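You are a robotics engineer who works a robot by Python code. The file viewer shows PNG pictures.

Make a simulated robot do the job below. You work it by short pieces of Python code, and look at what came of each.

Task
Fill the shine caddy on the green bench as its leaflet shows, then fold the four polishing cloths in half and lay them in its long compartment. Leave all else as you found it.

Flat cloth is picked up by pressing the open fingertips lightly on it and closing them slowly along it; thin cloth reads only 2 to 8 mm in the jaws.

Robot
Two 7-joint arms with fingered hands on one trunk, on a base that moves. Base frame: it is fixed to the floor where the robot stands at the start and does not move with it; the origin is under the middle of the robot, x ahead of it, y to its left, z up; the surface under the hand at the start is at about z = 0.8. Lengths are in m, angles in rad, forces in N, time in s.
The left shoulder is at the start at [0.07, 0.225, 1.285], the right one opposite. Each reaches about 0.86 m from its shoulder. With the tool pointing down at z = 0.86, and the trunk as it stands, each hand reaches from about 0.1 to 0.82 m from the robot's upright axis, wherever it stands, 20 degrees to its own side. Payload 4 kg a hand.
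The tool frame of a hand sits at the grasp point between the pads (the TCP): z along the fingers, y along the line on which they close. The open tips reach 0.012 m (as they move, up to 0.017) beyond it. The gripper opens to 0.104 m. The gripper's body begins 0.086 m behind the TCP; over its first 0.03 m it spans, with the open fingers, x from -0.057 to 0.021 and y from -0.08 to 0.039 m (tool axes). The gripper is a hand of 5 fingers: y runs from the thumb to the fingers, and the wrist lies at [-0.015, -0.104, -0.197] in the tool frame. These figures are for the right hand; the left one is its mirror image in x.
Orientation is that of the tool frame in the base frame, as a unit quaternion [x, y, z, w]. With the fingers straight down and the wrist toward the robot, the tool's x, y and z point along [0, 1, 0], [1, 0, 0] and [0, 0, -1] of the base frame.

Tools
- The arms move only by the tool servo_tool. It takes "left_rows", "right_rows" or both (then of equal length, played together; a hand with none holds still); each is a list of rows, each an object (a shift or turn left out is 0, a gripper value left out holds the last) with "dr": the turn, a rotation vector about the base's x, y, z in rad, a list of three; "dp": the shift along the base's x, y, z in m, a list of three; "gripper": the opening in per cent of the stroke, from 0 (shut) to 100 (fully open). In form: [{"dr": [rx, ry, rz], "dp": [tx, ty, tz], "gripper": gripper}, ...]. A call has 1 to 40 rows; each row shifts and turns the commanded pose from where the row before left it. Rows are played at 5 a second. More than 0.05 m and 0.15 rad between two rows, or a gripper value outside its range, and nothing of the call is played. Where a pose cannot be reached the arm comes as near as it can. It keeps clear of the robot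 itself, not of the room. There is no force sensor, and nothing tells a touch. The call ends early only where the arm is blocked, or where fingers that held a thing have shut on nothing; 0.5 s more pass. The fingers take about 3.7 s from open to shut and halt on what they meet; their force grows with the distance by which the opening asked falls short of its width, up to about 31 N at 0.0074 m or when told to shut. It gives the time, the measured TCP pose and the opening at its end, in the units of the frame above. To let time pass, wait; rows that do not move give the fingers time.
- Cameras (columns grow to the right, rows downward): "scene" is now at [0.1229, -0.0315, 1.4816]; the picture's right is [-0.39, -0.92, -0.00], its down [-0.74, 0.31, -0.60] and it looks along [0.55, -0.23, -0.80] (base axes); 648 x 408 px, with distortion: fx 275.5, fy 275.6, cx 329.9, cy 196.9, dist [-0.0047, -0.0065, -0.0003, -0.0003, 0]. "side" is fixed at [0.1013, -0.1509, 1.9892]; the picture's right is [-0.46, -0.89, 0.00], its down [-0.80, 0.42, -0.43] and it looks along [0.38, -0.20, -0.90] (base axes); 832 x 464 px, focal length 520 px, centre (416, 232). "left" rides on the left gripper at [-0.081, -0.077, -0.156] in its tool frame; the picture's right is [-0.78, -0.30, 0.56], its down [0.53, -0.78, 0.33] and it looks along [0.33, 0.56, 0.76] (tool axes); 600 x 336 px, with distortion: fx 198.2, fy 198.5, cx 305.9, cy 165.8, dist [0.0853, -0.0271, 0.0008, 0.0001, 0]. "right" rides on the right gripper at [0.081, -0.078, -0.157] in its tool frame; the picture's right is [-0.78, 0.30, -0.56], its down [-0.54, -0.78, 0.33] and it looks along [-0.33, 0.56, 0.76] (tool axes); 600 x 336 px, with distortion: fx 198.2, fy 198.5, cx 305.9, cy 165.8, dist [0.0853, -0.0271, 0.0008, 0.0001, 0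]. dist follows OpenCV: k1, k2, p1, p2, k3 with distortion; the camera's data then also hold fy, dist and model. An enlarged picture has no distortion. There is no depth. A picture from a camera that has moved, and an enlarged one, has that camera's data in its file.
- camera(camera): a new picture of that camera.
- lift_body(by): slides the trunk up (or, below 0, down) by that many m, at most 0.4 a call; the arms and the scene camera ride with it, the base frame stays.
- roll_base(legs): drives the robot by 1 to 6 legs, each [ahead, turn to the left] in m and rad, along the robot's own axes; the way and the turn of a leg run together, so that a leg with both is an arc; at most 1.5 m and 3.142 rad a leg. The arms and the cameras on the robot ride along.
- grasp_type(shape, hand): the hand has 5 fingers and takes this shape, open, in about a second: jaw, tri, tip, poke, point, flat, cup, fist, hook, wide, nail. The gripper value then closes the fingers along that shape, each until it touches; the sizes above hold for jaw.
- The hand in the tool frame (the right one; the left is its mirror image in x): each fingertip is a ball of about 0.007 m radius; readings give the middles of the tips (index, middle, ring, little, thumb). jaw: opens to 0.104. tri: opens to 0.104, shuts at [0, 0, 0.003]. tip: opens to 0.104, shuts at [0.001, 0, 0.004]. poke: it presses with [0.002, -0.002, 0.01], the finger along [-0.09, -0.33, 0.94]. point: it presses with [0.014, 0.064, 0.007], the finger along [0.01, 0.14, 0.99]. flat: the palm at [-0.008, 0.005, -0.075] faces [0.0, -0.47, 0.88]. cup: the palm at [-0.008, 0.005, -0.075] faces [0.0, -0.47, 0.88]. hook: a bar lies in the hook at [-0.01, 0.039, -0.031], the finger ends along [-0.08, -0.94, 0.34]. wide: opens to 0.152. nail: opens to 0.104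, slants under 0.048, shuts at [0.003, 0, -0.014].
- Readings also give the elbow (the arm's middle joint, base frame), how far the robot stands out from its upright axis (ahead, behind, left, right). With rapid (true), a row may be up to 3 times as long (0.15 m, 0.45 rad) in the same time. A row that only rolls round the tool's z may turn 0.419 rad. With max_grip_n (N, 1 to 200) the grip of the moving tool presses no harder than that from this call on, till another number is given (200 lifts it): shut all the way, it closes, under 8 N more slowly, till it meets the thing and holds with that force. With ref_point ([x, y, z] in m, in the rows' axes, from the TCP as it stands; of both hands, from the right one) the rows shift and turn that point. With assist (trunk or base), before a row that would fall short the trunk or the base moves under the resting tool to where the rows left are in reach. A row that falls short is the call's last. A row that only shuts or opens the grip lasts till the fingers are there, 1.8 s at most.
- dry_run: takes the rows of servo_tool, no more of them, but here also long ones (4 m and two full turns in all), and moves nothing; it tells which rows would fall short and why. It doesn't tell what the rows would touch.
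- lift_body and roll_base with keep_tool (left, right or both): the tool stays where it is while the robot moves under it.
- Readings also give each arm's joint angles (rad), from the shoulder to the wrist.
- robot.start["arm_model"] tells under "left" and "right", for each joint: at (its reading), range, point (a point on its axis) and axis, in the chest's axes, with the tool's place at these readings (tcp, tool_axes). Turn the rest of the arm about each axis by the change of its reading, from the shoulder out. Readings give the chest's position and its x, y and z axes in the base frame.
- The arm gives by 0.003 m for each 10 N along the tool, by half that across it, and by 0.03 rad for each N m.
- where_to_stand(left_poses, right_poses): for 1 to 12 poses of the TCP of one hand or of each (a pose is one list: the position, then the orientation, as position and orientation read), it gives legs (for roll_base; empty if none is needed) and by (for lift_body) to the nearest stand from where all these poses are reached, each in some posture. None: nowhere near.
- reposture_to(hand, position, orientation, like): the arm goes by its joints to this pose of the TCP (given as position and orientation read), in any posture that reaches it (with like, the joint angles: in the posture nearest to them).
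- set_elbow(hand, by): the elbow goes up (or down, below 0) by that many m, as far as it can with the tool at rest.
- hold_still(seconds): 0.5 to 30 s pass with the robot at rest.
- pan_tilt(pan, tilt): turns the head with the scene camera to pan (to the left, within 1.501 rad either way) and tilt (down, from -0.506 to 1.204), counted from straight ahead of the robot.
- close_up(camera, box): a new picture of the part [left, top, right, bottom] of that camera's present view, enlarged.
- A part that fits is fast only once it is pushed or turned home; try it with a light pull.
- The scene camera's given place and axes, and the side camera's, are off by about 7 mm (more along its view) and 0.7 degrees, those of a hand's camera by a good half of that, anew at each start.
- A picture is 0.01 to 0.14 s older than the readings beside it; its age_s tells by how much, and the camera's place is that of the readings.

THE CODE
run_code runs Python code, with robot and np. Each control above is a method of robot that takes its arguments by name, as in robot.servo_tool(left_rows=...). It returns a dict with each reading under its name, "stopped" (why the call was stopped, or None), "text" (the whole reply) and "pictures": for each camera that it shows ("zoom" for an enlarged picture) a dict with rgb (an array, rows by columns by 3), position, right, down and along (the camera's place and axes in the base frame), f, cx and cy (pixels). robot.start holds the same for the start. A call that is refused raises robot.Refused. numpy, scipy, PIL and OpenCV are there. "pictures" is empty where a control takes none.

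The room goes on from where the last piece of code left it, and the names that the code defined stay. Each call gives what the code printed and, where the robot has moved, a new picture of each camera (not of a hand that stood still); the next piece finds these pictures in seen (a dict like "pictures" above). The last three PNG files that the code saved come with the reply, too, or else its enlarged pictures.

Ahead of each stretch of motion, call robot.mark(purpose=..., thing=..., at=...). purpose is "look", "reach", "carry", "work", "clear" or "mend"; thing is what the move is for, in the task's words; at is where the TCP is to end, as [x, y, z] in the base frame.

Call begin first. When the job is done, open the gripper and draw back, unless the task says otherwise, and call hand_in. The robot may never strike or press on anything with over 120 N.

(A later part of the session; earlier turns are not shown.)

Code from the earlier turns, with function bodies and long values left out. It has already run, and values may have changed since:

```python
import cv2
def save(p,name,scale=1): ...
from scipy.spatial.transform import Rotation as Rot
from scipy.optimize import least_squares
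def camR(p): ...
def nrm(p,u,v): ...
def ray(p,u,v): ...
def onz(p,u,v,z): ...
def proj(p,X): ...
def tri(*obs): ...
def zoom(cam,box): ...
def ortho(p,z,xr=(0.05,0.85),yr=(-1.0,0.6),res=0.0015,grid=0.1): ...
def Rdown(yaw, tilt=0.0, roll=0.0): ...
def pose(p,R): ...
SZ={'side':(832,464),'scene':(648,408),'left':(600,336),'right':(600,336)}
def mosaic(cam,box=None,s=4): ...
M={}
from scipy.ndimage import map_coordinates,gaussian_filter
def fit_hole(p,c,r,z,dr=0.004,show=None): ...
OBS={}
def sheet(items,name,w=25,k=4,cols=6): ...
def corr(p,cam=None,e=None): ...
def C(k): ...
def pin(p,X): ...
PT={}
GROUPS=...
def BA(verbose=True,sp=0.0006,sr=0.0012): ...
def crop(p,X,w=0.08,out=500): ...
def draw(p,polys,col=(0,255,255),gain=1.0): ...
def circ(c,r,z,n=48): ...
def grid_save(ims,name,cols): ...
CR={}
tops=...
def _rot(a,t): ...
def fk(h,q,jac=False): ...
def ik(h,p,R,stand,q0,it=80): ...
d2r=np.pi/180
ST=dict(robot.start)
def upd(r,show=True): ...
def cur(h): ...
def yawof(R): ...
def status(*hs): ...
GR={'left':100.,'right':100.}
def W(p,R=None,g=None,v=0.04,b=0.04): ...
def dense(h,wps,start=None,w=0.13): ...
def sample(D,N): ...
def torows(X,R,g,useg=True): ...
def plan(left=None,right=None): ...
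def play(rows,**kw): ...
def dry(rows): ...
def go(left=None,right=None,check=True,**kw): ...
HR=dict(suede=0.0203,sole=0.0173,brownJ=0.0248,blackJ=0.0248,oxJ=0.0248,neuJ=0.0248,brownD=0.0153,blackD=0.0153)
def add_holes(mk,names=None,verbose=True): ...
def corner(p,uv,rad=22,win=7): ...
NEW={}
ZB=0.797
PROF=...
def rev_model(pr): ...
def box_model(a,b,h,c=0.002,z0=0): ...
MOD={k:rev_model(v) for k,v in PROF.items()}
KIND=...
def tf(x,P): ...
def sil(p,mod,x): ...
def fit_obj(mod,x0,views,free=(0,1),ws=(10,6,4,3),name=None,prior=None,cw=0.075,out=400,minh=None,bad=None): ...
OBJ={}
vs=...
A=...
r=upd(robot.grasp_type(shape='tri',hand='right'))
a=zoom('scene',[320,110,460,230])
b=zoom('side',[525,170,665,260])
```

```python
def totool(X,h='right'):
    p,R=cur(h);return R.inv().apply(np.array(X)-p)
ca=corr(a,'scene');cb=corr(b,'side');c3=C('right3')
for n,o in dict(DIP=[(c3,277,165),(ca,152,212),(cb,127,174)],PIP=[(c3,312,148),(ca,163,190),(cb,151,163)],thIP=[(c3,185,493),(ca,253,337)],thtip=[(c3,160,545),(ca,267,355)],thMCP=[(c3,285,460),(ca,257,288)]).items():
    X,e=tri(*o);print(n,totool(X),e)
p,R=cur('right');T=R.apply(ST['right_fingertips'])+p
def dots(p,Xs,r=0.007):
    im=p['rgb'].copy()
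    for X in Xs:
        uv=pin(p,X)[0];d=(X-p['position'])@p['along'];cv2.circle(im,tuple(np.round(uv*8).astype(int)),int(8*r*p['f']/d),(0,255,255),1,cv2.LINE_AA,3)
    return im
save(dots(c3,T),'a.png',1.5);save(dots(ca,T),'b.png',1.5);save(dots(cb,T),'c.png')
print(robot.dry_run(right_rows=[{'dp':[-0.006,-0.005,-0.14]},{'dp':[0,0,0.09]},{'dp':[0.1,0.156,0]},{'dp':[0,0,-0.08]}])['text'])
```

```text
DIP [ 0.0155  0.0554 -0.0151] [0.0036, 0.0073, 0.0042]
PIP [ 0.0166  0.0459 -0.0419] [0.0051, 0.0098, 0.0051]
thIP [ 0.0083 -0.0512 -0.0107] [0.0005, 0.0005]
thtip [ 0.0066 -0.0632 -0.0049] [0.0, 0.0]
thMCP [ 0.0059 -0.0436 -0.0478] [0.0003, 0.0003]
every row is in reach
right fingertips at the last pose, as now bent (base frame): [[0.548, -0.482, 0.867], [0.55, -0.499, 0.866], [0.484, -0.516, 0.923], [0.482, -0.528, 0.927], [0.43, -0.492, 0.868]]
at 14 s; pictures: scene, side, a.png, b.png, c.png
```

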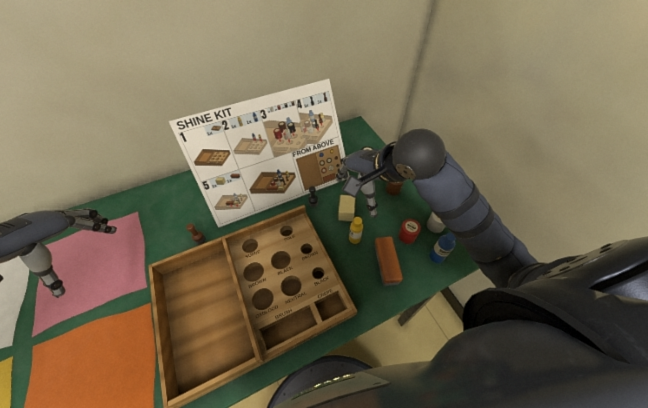

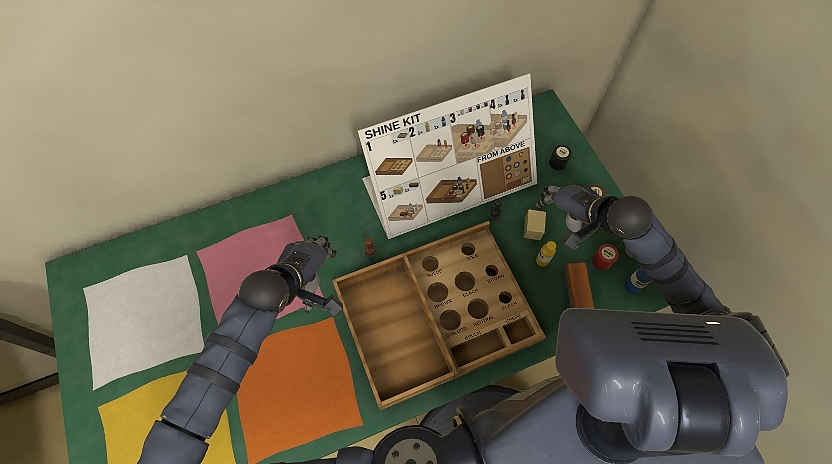

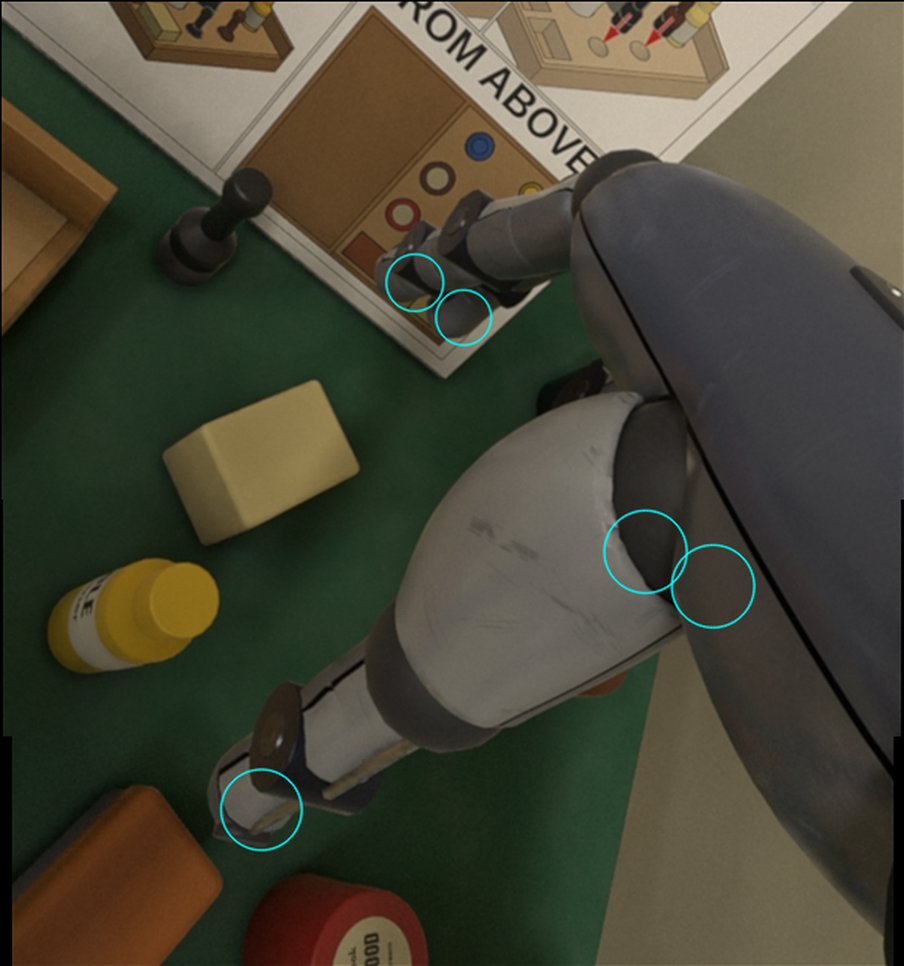

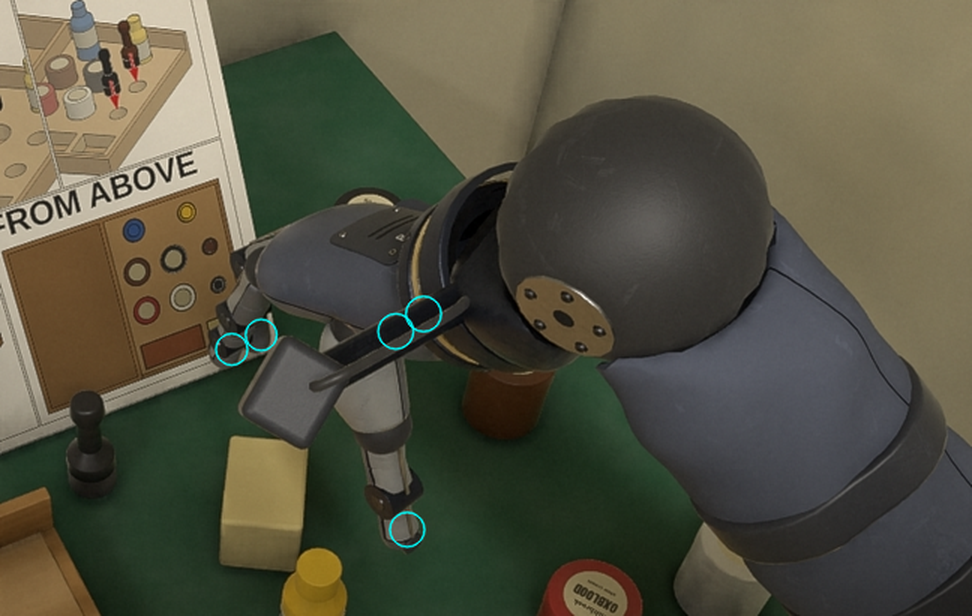

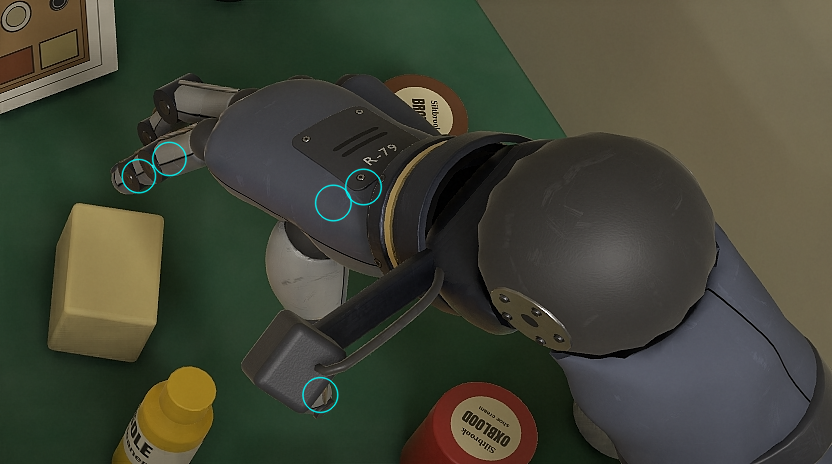

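```python
ZB=0.7975
c=OBJ['yellow']
robot.mark(purpose='reach',thing='yellow sole cleaner bottle',at=[c[0],c[1],ZB+0.062])
r=go(right=[W([c[0],c[1],0.92],Rdown(0),g=55),W([c[0],c[1],ZB+0.062],v=0.025)])
status('right');print(ST['right_fingertips'])
NP=[3]
def around(cam,X,half,s=None):
    p=corr(robot.camera(camera=cam)['pictures'][cam],cam)
    d=(np.array(X)-p['position'])@p['along']
    uv=proj(p,X)[0];W_,H_=SZ[cam];hp=half*p['f']/d
    box=[max(0,uv[0]-hp),max(0,uv[1]-hp),min(W_,uv[0]+hp),min(H_,uv[1]+hp)]
    if box[2]-box[0]<12 or box[3]-box[1]<12: return None
    z=zoom(cam,box);z['cam']=cam;return z
def views(X,half=0.09,cams=('right','scene','side','left')):
    NP[0]+=1;o=[]
    for c in cams:
        z=around(c,X,half)
        if z is not None: M[c+str(NP[0])]=z;o.append(c+str(NP[0]))
    return o
vk=views([c[0],c[1],0.85]);print(vk)
x,ims,med=fit_obj(MOD['yellow'],OBJ['yellow'],[C(k) for k in vk[:3]],free=(0,1,2),prior=[.002]*6);print(x,med,totool(x[:3]))
grid_save(ims,'a.png',3)
```

```text
right [ 0.3902 -0.6463  0.8588] yaw 0.2 z [-0.0042  0.0014 -1.    ] w 0.0564 q [-0.147, 0.524, -0.225, 2.138, 0.279, -1.21, 0.337] elb [-0.005, -0.751, 0.997]
t 16.9 base [-0.0003, -0.3602, -0.134] chest [-0.0003, -0.3625, 1.2848]
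[[0.0095, 0.0351, 0.0038], [-0.0091, 0.0354, 0.0038], [-0.0248, -0.0071, -0.0546], [-0.036, -0.0083, -0.0619], [-0.0013, -0.037, 0.0024]]
['right4', 'scene4', 'side4']
[ 0.3896 -0.6462  0.7984  0.      0.      0.    ] [(-0.3, 74, 136), (0.0, 39, 129), (0.0, 94, 131)] [ 0.0001 -0.0003  0.0604]
at 17 s; pictures: scene, right, side, a.png
```

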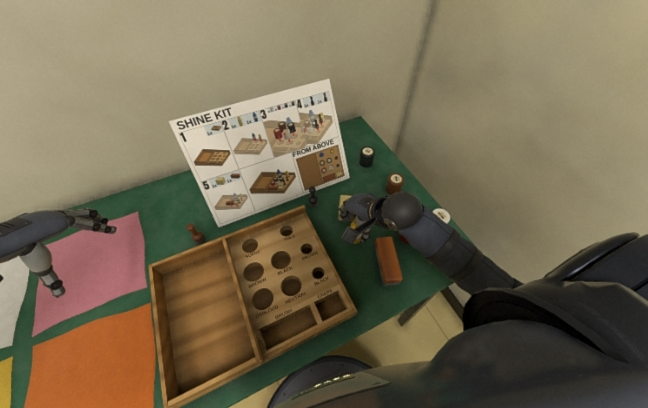

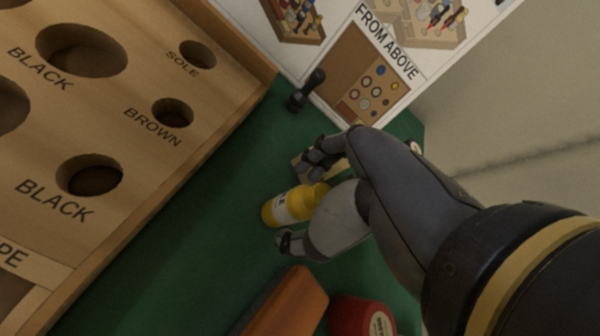

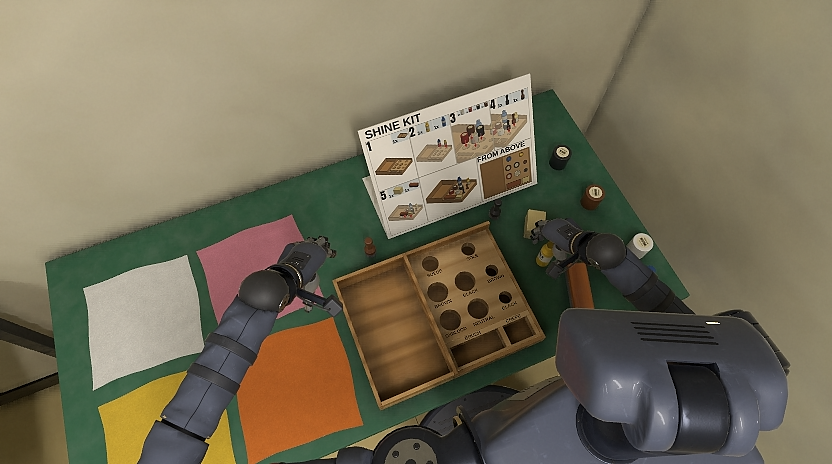

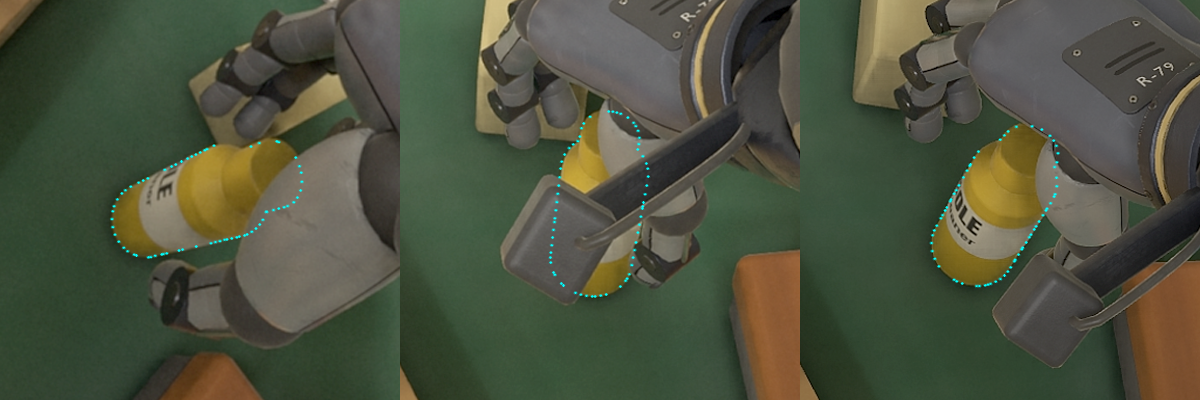

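```python
def grip(h,g,n=1,**kw):
    r=upd(robot.servo_tool(**{h+'_rows':[{'gripper':g}]*n},**kw));GR[h]=g;return r
r=grip('right',0,max_grip_n=10)
status('right');print(ST['right_fingertips'])
vk=views([c[0],c[1],0.85]);print(vk)
x,ims,med=fit_obj(MOD['yellow'],OBJ['yellow'],[C(k) for k in vk[:3]],free=(0,1,2,3,4),prior=[.003]*3+[.05]*3);print(x,med,totool(x[:3]))
grid_save(ims,'a.png',3)
```

```text
right [ 0.3901 -0.6463  0.8592] yaw 0.2 z [-0.0042  0.0014 -1.    ] w 0.024 q [-0.147, 0.524, -0.223, 2.14, 0.279, -1.211, 0.337] elb [-0.005, -0.752, 0.997]
t 19.0 base [-0.0003, -0.3602, -0.134] chest [-0.0003, -0.3625, 1.2848]
[[0.0099, 0.0171, 0.0047], [-0.0084, 0.0181, 0.0039], [-0.024, -0.0068, -0.0605], [-0.0356, -0.0084, -0.0663], [0.0, -0.0229, 0.0029]]
['right5', 'scene5', 'side5']
[ 0.3906 -0.647   0.7968 -0.0079  0.0036  0.    ] [(-0.0, 72, 132), (0.2, 39, 125), (0.2, 74, 122)] [-0.0008  0.0008  0.0623]
at 19 s; pictures: scene, right, side, a.png
```

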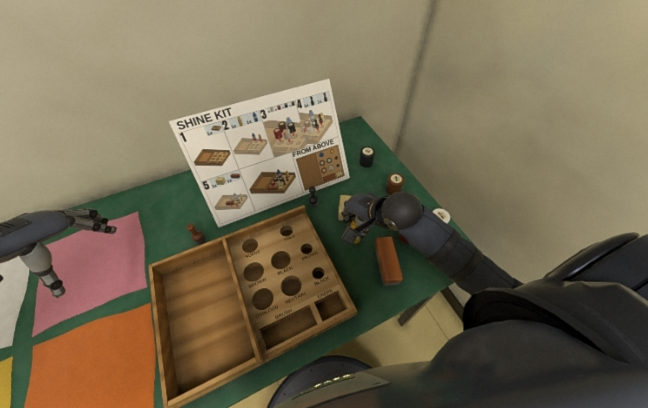

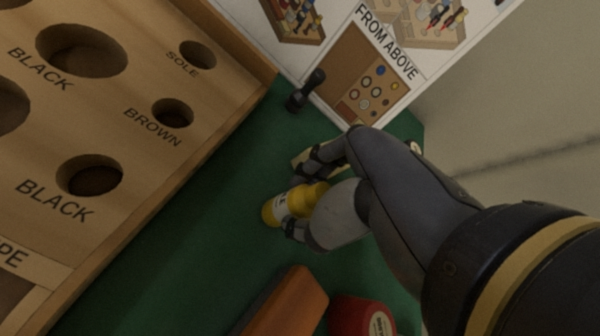

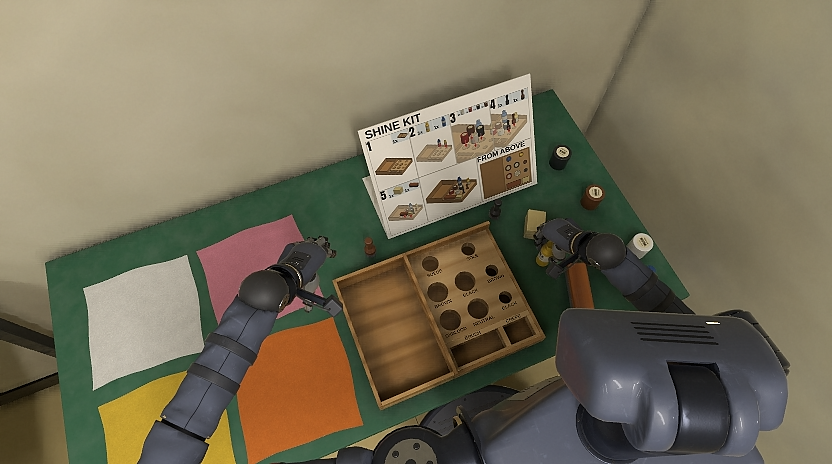

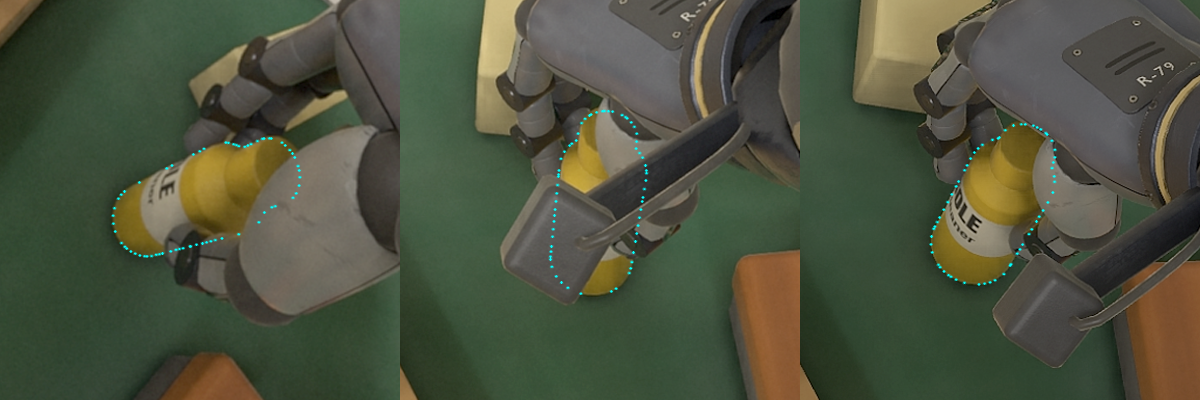

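```python
ZD=0.828
def rel(x,h='right'):
    p,R=cur(h);return R.inv().apply(x[:3]-p),R.inv()*Rot.from_rotvec(x[3:])
def held(hr,h='right'):
    p,R=cur(h);return np.r_[p+R.apply(hr[0]),(R*hr[1]).as_rotvec()]
HRL=rel(x)
def tcp_for(hr,base,R): return np.array(base)-R.apply(hr[0])
hp=PT['sole'];R1=Rdown(0)
tgt=tcp_for(HRL,[hp[0],hp[1],ZD+0.008],R1);p,_=cur('right')
robot.mark(purpose='carry',thing='yellow sole cleaner bottle',at=[float(tgt[0]),float(tgt[1]),0.867])
r=go(right=[W([p[0],p[1],0.925],v=0.03,b=0.03),W([tgt[0],tgt[1],0.925],R1,b=0.02),W(tgt,v=0.015)])
status('right')
def measure(name,hole,hr,h='right',cams=('right','scene','side','left'),cw=0.075,tp=0.05,ws=(10,6,4,3)):
    x0=held(hr,h);mod=MOD[KIND[name]]
    vk=views(tf(x0,np.array([[0,0,mod['H']*0.3]]))[0],0.11,cams)
    x,ims,med=fit_obj(mod,x0,[C(k) for k in vk],free=(0,1,2,3,4),prior=[.003,.003,.001]+[tp]*3,cw=cw,ws=ws)
    ctr=tf(x0,np.array([[0,0,mod['H']/2]]))[0]
    if hole in HR:
        for i,k in enumerate(vk):
            v=crop(C(k),ctr,cw,400)
            for a in pin(v,circ(PT[hole],HR[hole],ZD,40)): cv2.circle(ims[i],tuple(np.round(a*8).astype(int)),6,(255,0,255),-1,cv2.LINE_AA,3)
    print(vk,'obj',x,'moved in hand',(x-x0)[:3]*1000,med)
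    if hole: print('base off hole mm',(x[:3]-PT[hole])*1000,'tilt deg',Rot.from_rotvec(x[3:]).apply([0,0,1])[:2]/d2r)
    grid_save(ims,'a.png',len(ims));return x,vk
x,vk=measure('yellow','sole',HRL)
```

```text
right [ 0.4906 -0.4902  0.8988] yaw 0.2 z [ 0.0014 -0.0042 -1.    ] w 0.0242 q [0.325, 0.222, -0.653, 1.902, 0.037, -1.464, 0.569] elb [0.148, -0.671, 0.982]
t 21.6 base [-0.0003, -0.3602, -0.134] chest [-0.0001, -0.3625, 1.285]
['right6', 'scene6', 'side6', 'left6'] obj [ 0.4916 -0.4898  0.837   0.0289 -0.0008 -0.    ] moved in hand [0.1378 1.4118 0.5282] [(-0.3, 73, 139), (-0.2, 81, 133), (0.2, 41, 120), (-0.0, 97, 171)]
base off hole mm [0.9045 1.113  9.0369] tilt deg [-0.0432 -1.6538]
at 22 s; pictures: scene, right, side, a.png
```

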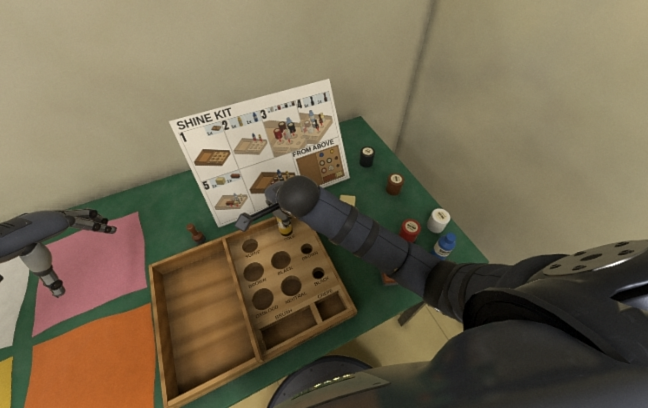

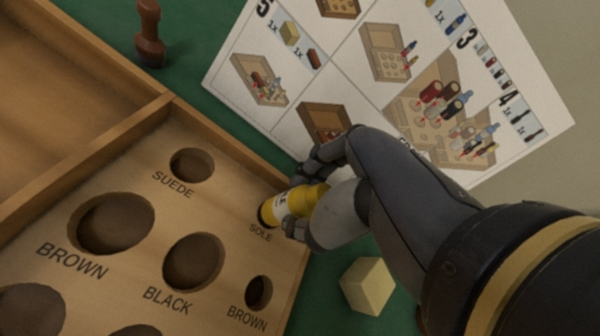

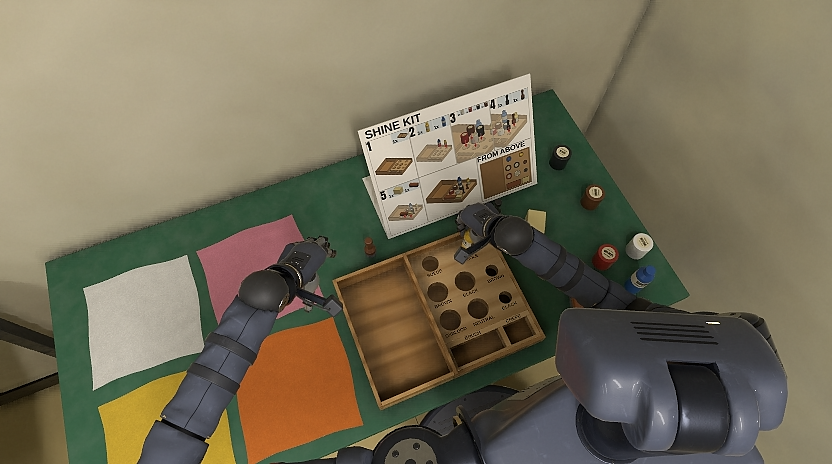

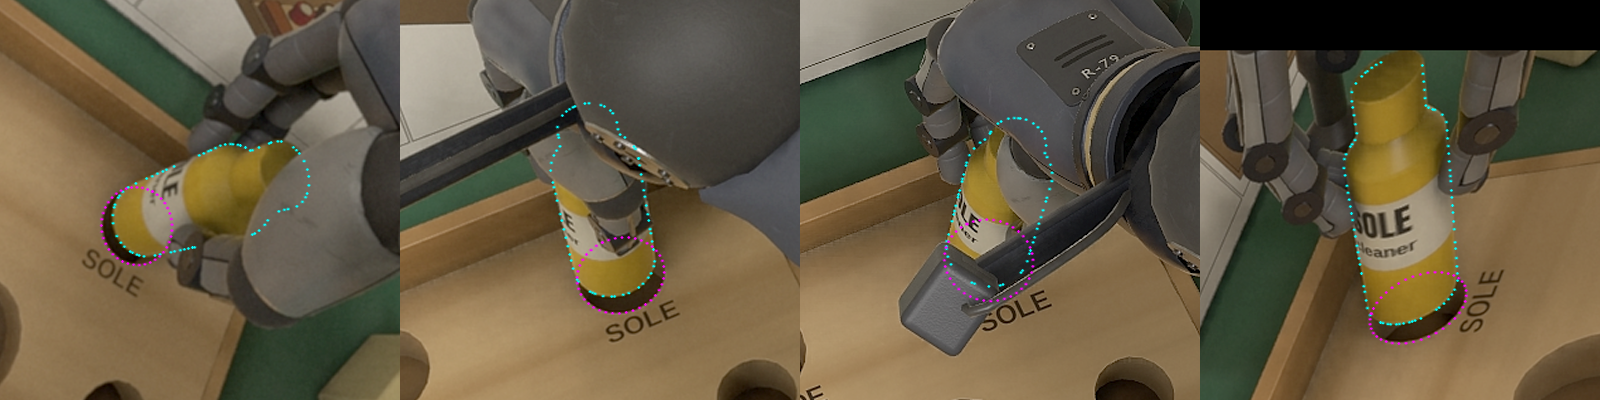

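```python
M['right7']=mosaic('right',[0,60,330,336],3)
add_holes('right7')
ims=[]
for mk,h in [('right7','brownJ'),('right7','suede'),('right2','neuJ'),('left2','oxJ')]:
    v=crop(C(mk),PT[h]-[0,0,0.01],0.045,400); v['rgb']=(255*(v['rgb']/255.)**0.55).astype(np.uint8)
    im=v['rgb'].copy()
    for z,col in [(0.808,(0,255,255)),(0.803,(255,0,255))]:
        for a in pin(v,circ(PT[h],HR[h],z,30)): cv2.circle(im,tuple(np.round(a*8).astype(int)),7,col,-1,cv2.LINE_AA,3)
    ims.append(im)
grid_save(ims,'a.png',4)
# caddy frame
ev=PT['cFL'][:2]-PT['cFR'][:2];ev/=np.linalg.norm(ev);eu=np.array([ev[1],-ev[0]]);CY=np.arctan2(eu[1],eu[0]);CO=PT['cNR'][:2].copy();print(CY/d2r)
def cad(u,v,z): return np.array([*(CO+u*eu+v*ev),z])
def uncad(X): d=np.array(X[:2])-CO;return np.array([d@eu,d@ev])
for h in list(HR)+['cFL','cFR','divF']: print(h,uncad(PT[h]))
def cortho(p,z,ur=(-0.02,0.33),vr=(-0.02,0.42),res=0.0004,grid=0.02,gam=0.75):
    us=np.arange(ur[1],ur[0],-res);vs_=np.arange(vr[1],vr[0],-res);U,V=np.meshgrid(us,vs_,indexing='ij')
    P=np.concatenate([CO+U[...,None]*eu+V[...,None]*ev,np.full(U.shape+(1,),z)],-1).reshape(-1,3)
    uv=pin(p,P).reshape(U.shape+(2,)).astype(np.float32);im=cv2.remap(p['rgb'],uv[...,0],uv[...,1],cv2.INTER_CUBIC);im=(255*(im/255.)**gam).astype(np.uint8)
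    if grid:
        for g in np.arange(np.ceil(ur[0]/grid)*grid,ur[1],grid):
            r_=int(round((ur[1]-g)/res));im[r_:r_+1,::6]=(0,255,255);cv2.putText(im,'%d'%round(g*1000),(2,r_-2),0,0.4,(255,255,255),1)
        for g in np.arange(np.ceil(vr[0]/grid)*grid,vr[1],grid):
            c_=int(round((vr[1]-g)/res));im[::6,c_:c_+1]=(0,255,255);cv2.putText(im,'%d'%round(g*1000),(c_+2,12),0,0.4,(255,255,255),1)
    return im
save(cortho(C('scene2'),ZD),'b.png');save(cortho(C('scene2'),0.856),'c.png')
```

```text
right7 suede [ 0.0069 -0.0141] 0.0201 9e-05 True
right7 sole [ 0.3992 -0.4529] 0.0175 0.00019 True
right7 brownJ [-0.1159  0.0505] 0.0246 0.0001 True
right7 blackJ [-0.0863 -0.2257] 0.0246 0.0001 True
right7 brownD [-0.155  -0.3393] 0.0151 9e-05 True
-4.6263961449382975
suede [0.2629 0.1696]
sole [0.2629 0.0696]
brownJ [0.1908 0.1817]
blackJ [0.1908 0.1117]
oxJ [0.1188 0.1817]
neuJ [0.1188 0.1117]
brownD [0.1908 0.0417]
blackD [0.1188 0.0417]
cFL [0.301  0.3993]
cFR [ 0.301  -0.0006]
divF [0.301  0.2265]
at 22 s; pictures: a.png, b.png, c.png
```

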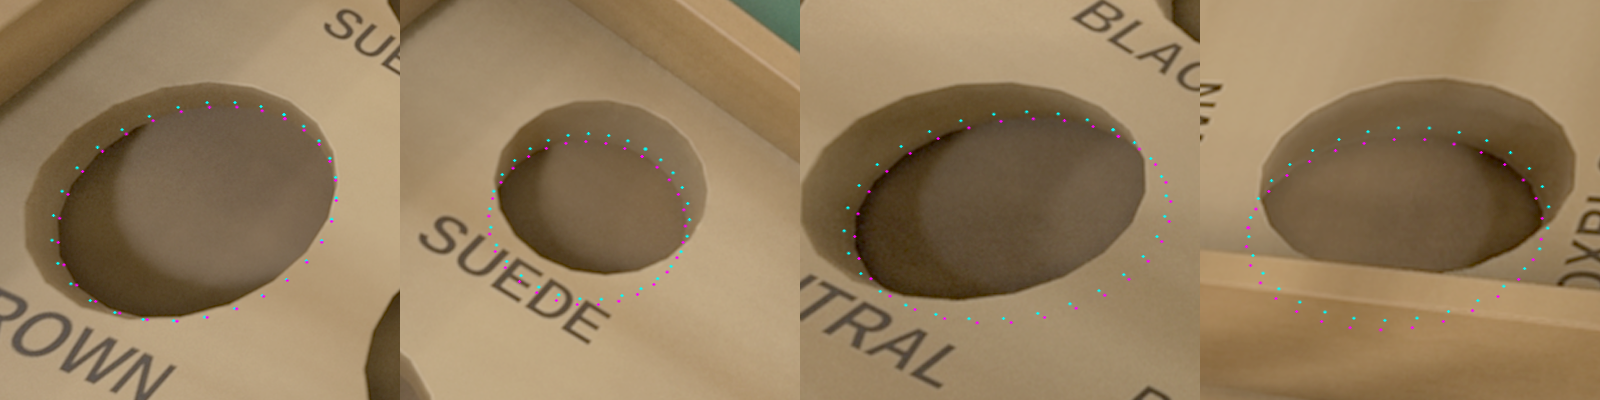

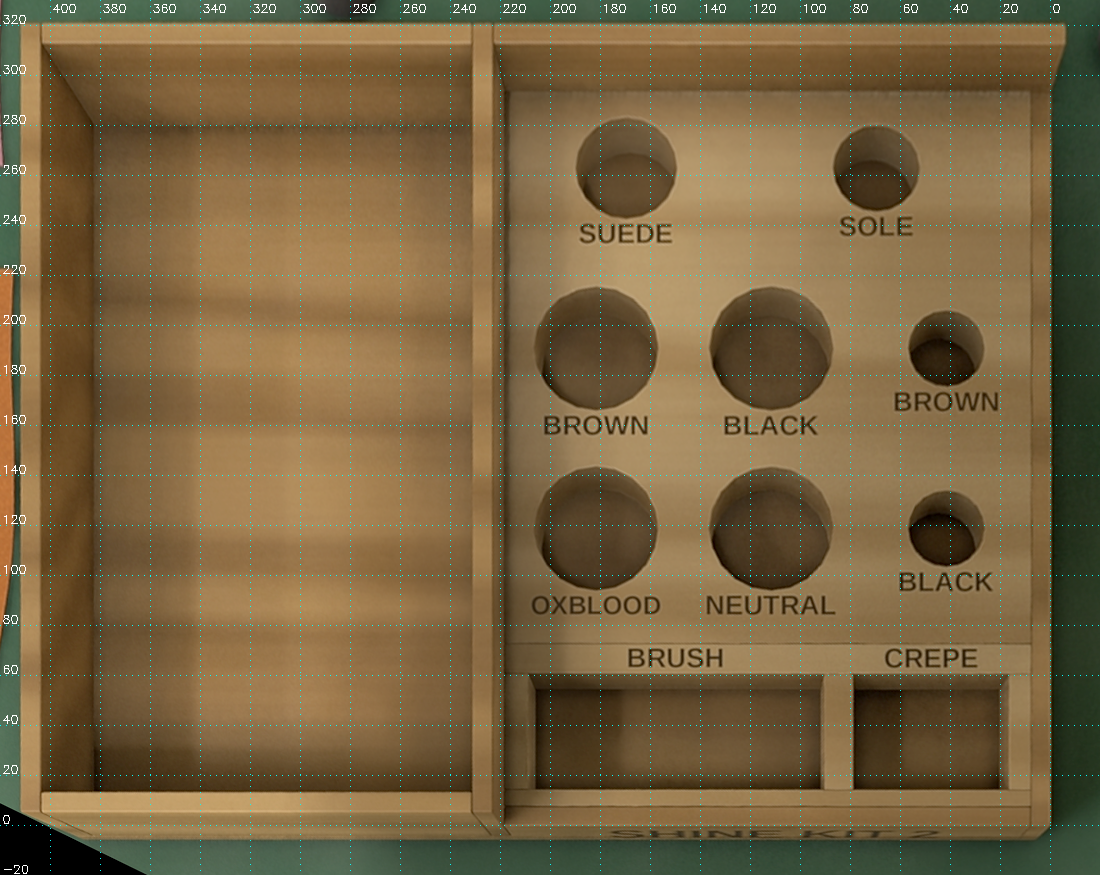

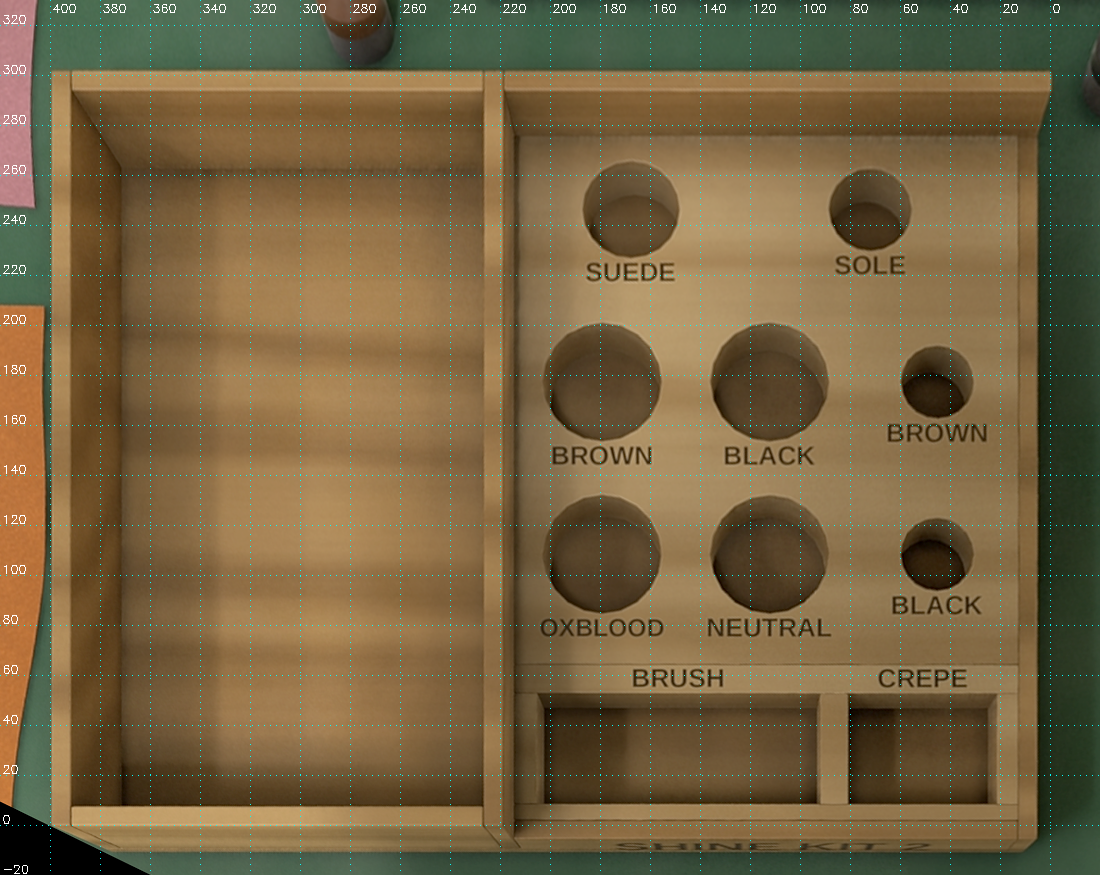

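```python
ZF=0.804
def upright(x,h='right'):
    ax=Rot.from_rotvec(x[3:]).apply([0,0,1]);v=np.cross(ax,[0,0,1]);return Rot.from_rotvec(v)*cur(h)[1]
def insert(x,hole,h='right',zf=ZF+0.0005,R=None,**kw):
    hr=rel(x,h);R=upright(x,h) if R is None else R;hp=PT[hole]
    z1=max(ZD+0.003,x[2]-0.004)
    go(**{h:[W(tcp_for(hr,[hp[0],hp[1],z1],R),R,v=0.004,b=0.001),W(tcp_for(hr,[hp[0],hp[1],ZD-0.004],R),v=0.005,b=0),W(tcp_for(hr,[hp[0],hp[1],zf],R),v=0.008)]},**kw)
    return hr
HRL=insert(x,'sole');status('right')
x,vk=measure('yellow','sole',HRL)
```

```text
right [ 0.4893 -0.4894  0.8665] yaw -0.2 z [ 0.0042 -0.0297 -0.9995] w 0.0242 q [0.29, 0.218, -0.682, 1.836, -0.021, -1.386, 0.588] elb [0.138, -0.668, 0.978]
t 23.2 base [-0.0003, -0.3602, -0.134] chest [-0.0003, -0.3624, 1.285]
['right7', 'scene7', 'side7', 'left7'] obj [ 0.49   -0.4908  0.8069 -0.005   0.0035 -0.0056] moved in hand [-0.5183 -0.2241  2.1982] [(0.0, 42, 142), (0.1, 32, 135), (0.5, 31, 112), (-0.0, 64, 167)]
base off hole mm [ -0.7383   0.1096 -21.0513] tilt deg [0.2032 0.2843]
at 23 s; pictures: scene, right, side, a.png
```

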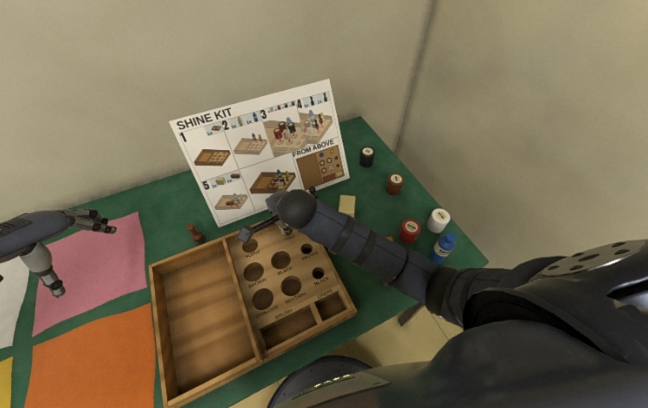

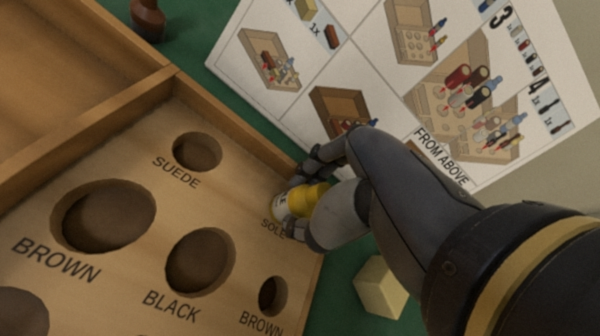

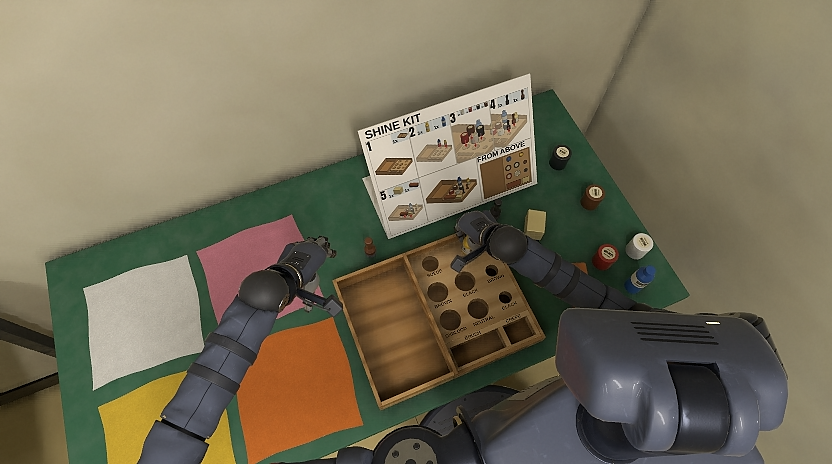

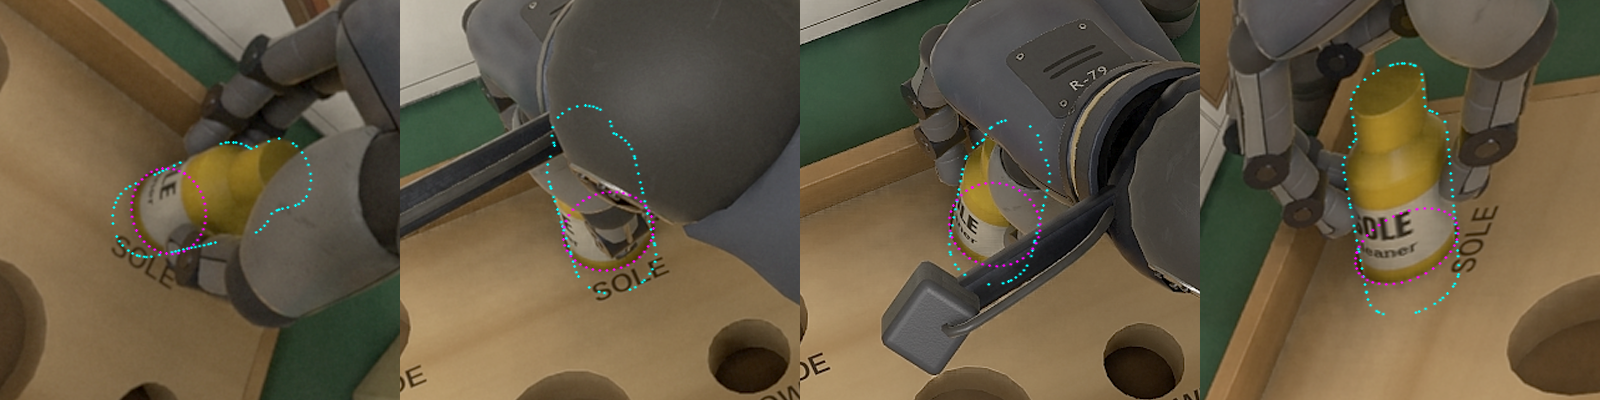

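```python
def release(h,g,thing,up,n=2):
    p,_=cur(h);robot.mark(purpose='clear',thing=thing,at=[float(p[0]),float(p[1]),float(up)])
    return grip(h,g)
release('right',44,'yellow sole cleaner bottle',0.94);print(ST['right_gripper_width'])
c=OBJ['blue'];p,_=cur('right')
robot.mark(purpose='reach',thing='blue suede cleaner bottle',at=[float(c[0]),float(c[1]),ZB+0.076])
r=go(right=[W([p[0],p[1],0.955],v=0.03,b=0.035),W([c[0],c[1],0.965],Rdown(-5*d2r),g=60,b=0.035),W([c[0],c[1],ZB+0.076],v=0.025)])
status('right')
def look(name,cams=('right','scene','side'),free=(0,1,2),h='right',x0=None,**kw):
    x0=OBJ[name] if x0 is None else x0;mod=MOD[KIND[name]]
    vk=views(x0[:3]+[0,0,mod['H']/2],0.1,cams)
    x,ims,med=fit_obj(mod,x0,[C(k) for k in vk],free=free,prior=[.002,.002,.001]+[.03]*3,**kw);print(name,x,med,'in tool',totool(x[:3],h)*1000)
    grid_save(ims,'a.png',len(ims));return x
x=look('blue')
```

```text
0.0446
right [ 0.2391 -0.804   0.8722] yaw -4.9 z [ 0.0055 -0.0031 -1.    ] w 0.0617 q [-0.846, 0.602, 0.511, 2.231, 0.782, -0.883, -0.026] elb [-0.173, -0.763, 1.095]
t 29.1 base [-0.0003, -0.3602, -0.134] chest [-0.0003, -0.3626, 1.2844]
blue [ 0.2354 -0.8032  0.7977  0.      0.      0.    ] [(-0.2, 83, 149), (-0.5, 129, 167), (-0.5, 114, 156)] in tool [ 0.6946 -4.2213 74.4967]
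at 29 s; pictures: scene, right, side, a.png
```

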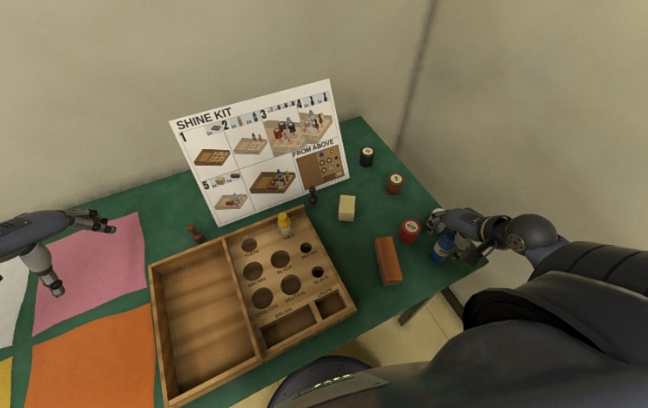

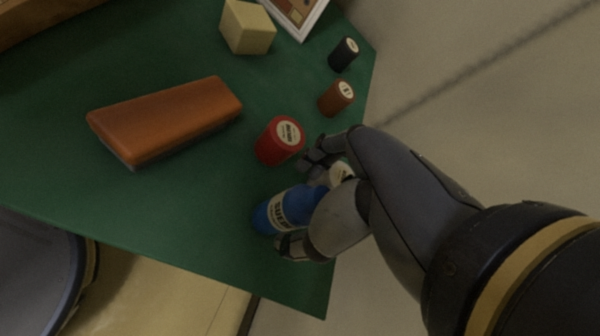

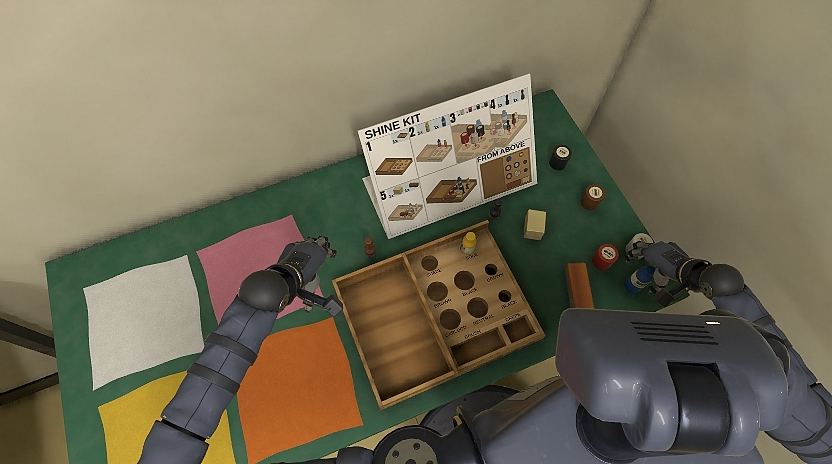

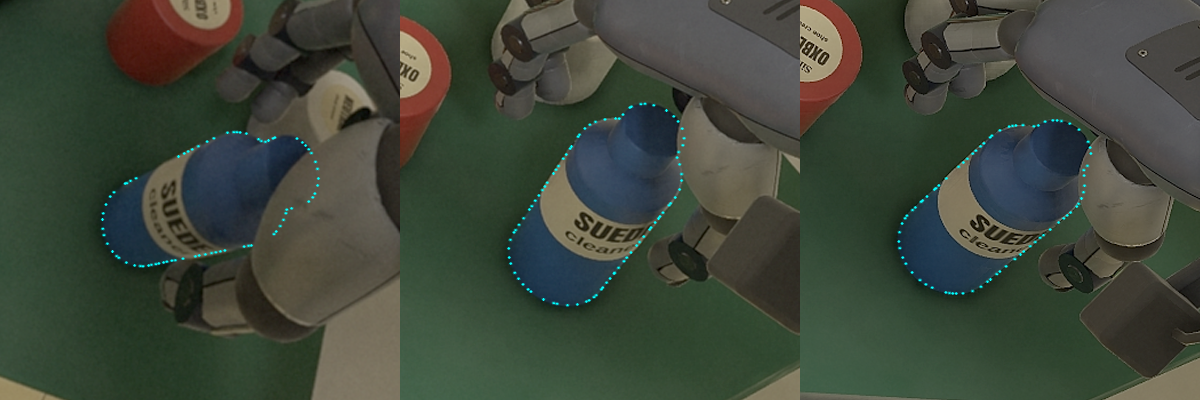

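```python
def check_caddy(cams=('side','scene'),names=None):
    vk=views(cad(0.17,0.11,ZD),0.17,cams)
    for k in vk:
        p=C(k);o=[]
        for h in names or HR:
            c,rr,e,uv=fit_hole(p,PT[h],HR[h],ZD,dr=0.005)
            if abs(rr-HR[h])<0.0007 and e<0.00025: o.append('%s %s'%(h,np.round((c-PT[h][:2])*1000,1)))
        print(k,'; '.join(o))
    return vk
vk=check_caddy()
xy,ims,med=fit_obj(MOD['yellow'],[*PT['sole'][:2],0.805,0,0,0],[C(k) for k in vk+views([*PT['sole'][:2],0.86],0.1,('left',))],free=(0,1,2,3,4),minh=0.83);print(xy,med);grid_save(ims,'a.png',3)
r=robot.camera(camera='right');print(r['text'][:900])
```

```text
side9 suede [2.2 0.8]; brownJ [2.  0.2]; blackJ [2.7 0.1]; oxJ [ 2.  -0.4]; neuJ [ 2.7 -0.5]; brownD [3.3 0.1]; blackD [ 3.2 -0.5]
scene9 suede [2.3 0.7]; brownJ [2.  0.2]; blackJ [ 2.6 -0. ]; oxJ [ 1.9 -0.5]; neuJ [ 2.5 -0.6]; brownD [ 3.2 -0.1]; blackD [ 3.1 -0.7]
[ 0.4919 -0.4902  0.8068  0.0096  0.0058  0.    ] [(0.1, 57, 116), (-0.1, 54, 138), (-0.4, 53, 169)]
taken
at 29 s; pictures: a.png
```

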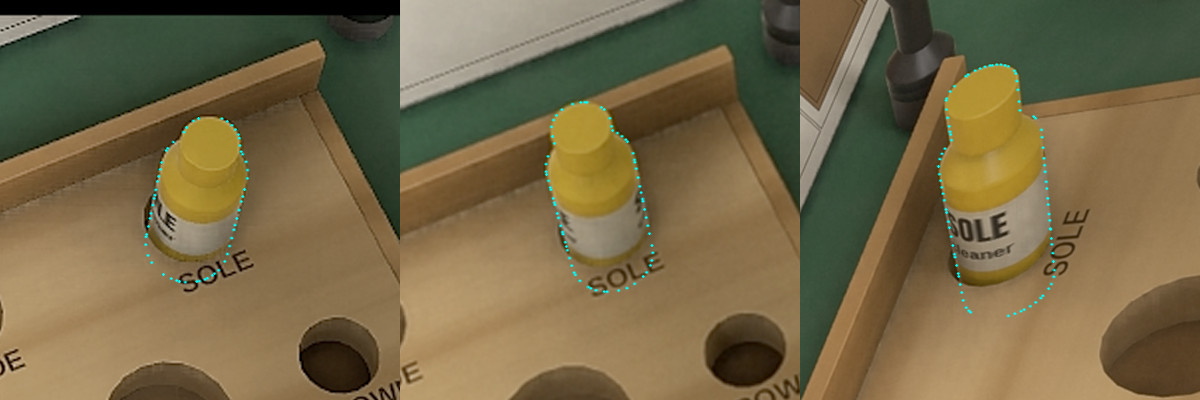

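```python
HL={h:uncad(PT[h]) for h in HR}
def update_caddy(vk,names=None):
    global CO,eu,ev,CY
    A=[];B=[]
    for k in vk:
        p=C(k)
        for h in names or HR:
            uv=pin(p,circ(PT[h],HR[h],ZD))
            if uv.min()<5 or uv[:,0].max()>p['rgb'].shape[1]-5 or uv[:,1].max()>p['rgb'].shape[0]-5: continue
            c,rr,e,uv=fit_hole(p,PT[h],HR[h],ZD,dr=0.005)
            if abs(rr-HR[h])<0.0006 and e<0.00016: A.append(HL[h]);B.append(c)
    A=np.array(A);B=np.array(B)
    f=lambda z:np.r_[(A@np.array([[np.cos(z[2]),np.sin(z[2])],[-np.sin(z[2]),np.cos(z[2])]])+z[:2]-B).ravel(),(z[2]-CY)*0.005]
    s=least_squares(f,[*CO,CY],loss='soft_l1',f_scale=0.0003);old=PT['blackJ'].copy();oy=CY
    CO=s.x[:2];CY=s.x[2];eu=np.array([np.cos(CY),np.sin(CY)]);ev=np.array([-eu[1],eu[0]])
    for h in HR: PT[h]=cad(*HL[h],ZD)
    print('caddy shift mm',(PT['blackJ']-old)[:2]*1000,'turn deg %.2f'%((CY-oy)/d2r),'n',len(A),'res',np.abs(s.fun).max())
update_caddy(vk);ZF=0.8055
OBJ['blue']=x;c=x
r=go(right=[W([c[0]-0.0005,c[1],ZB+0.076],Rdown(-5*d2r),v=0.004)])
r=grip('right',0,max_grip_n=10);status('right');print(ST['right_fingertips'])
x=look('blue',free=(0,1,2,3,4))
```

```text
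caddy shift mm [2.6406 0.0802] turn deg 0.50 n 14 res 0.0001357762158076259
right [ 0.2354 -0.803   0.8737] yaw -4.9 z [-0.0042  0.0016 -1.    ] w 0.0312 q [-0.859, 0.602, 0.522, 2.238, 0.791, -0.89, -0.026] elb [-0.176, -0.763, 1.097]
t 31.8 base [-0.0003, -0.3602, -0.134] chest [-0.0003, -0.3627, 1.2844]
[[0.0089, 0.0195, 0.0036], [-0.0084, 0.0214, 0.0041], [-0.0248, -0.0068, -0.0606], [-0.0367, -0.0073, -0.0673], [0.0, -0.026, 0.0031]]
blue [ 0.2361 -0.8032  0.7971  0.0093 -0.0024  0.    ] [(-0.1, 80, 154), (0.0, 136, 170), (0.2, 116, 164)] in tool [-0.2145  1.0716 76.6102]
at 32 s; pictures: scene, right, side, a.png
```

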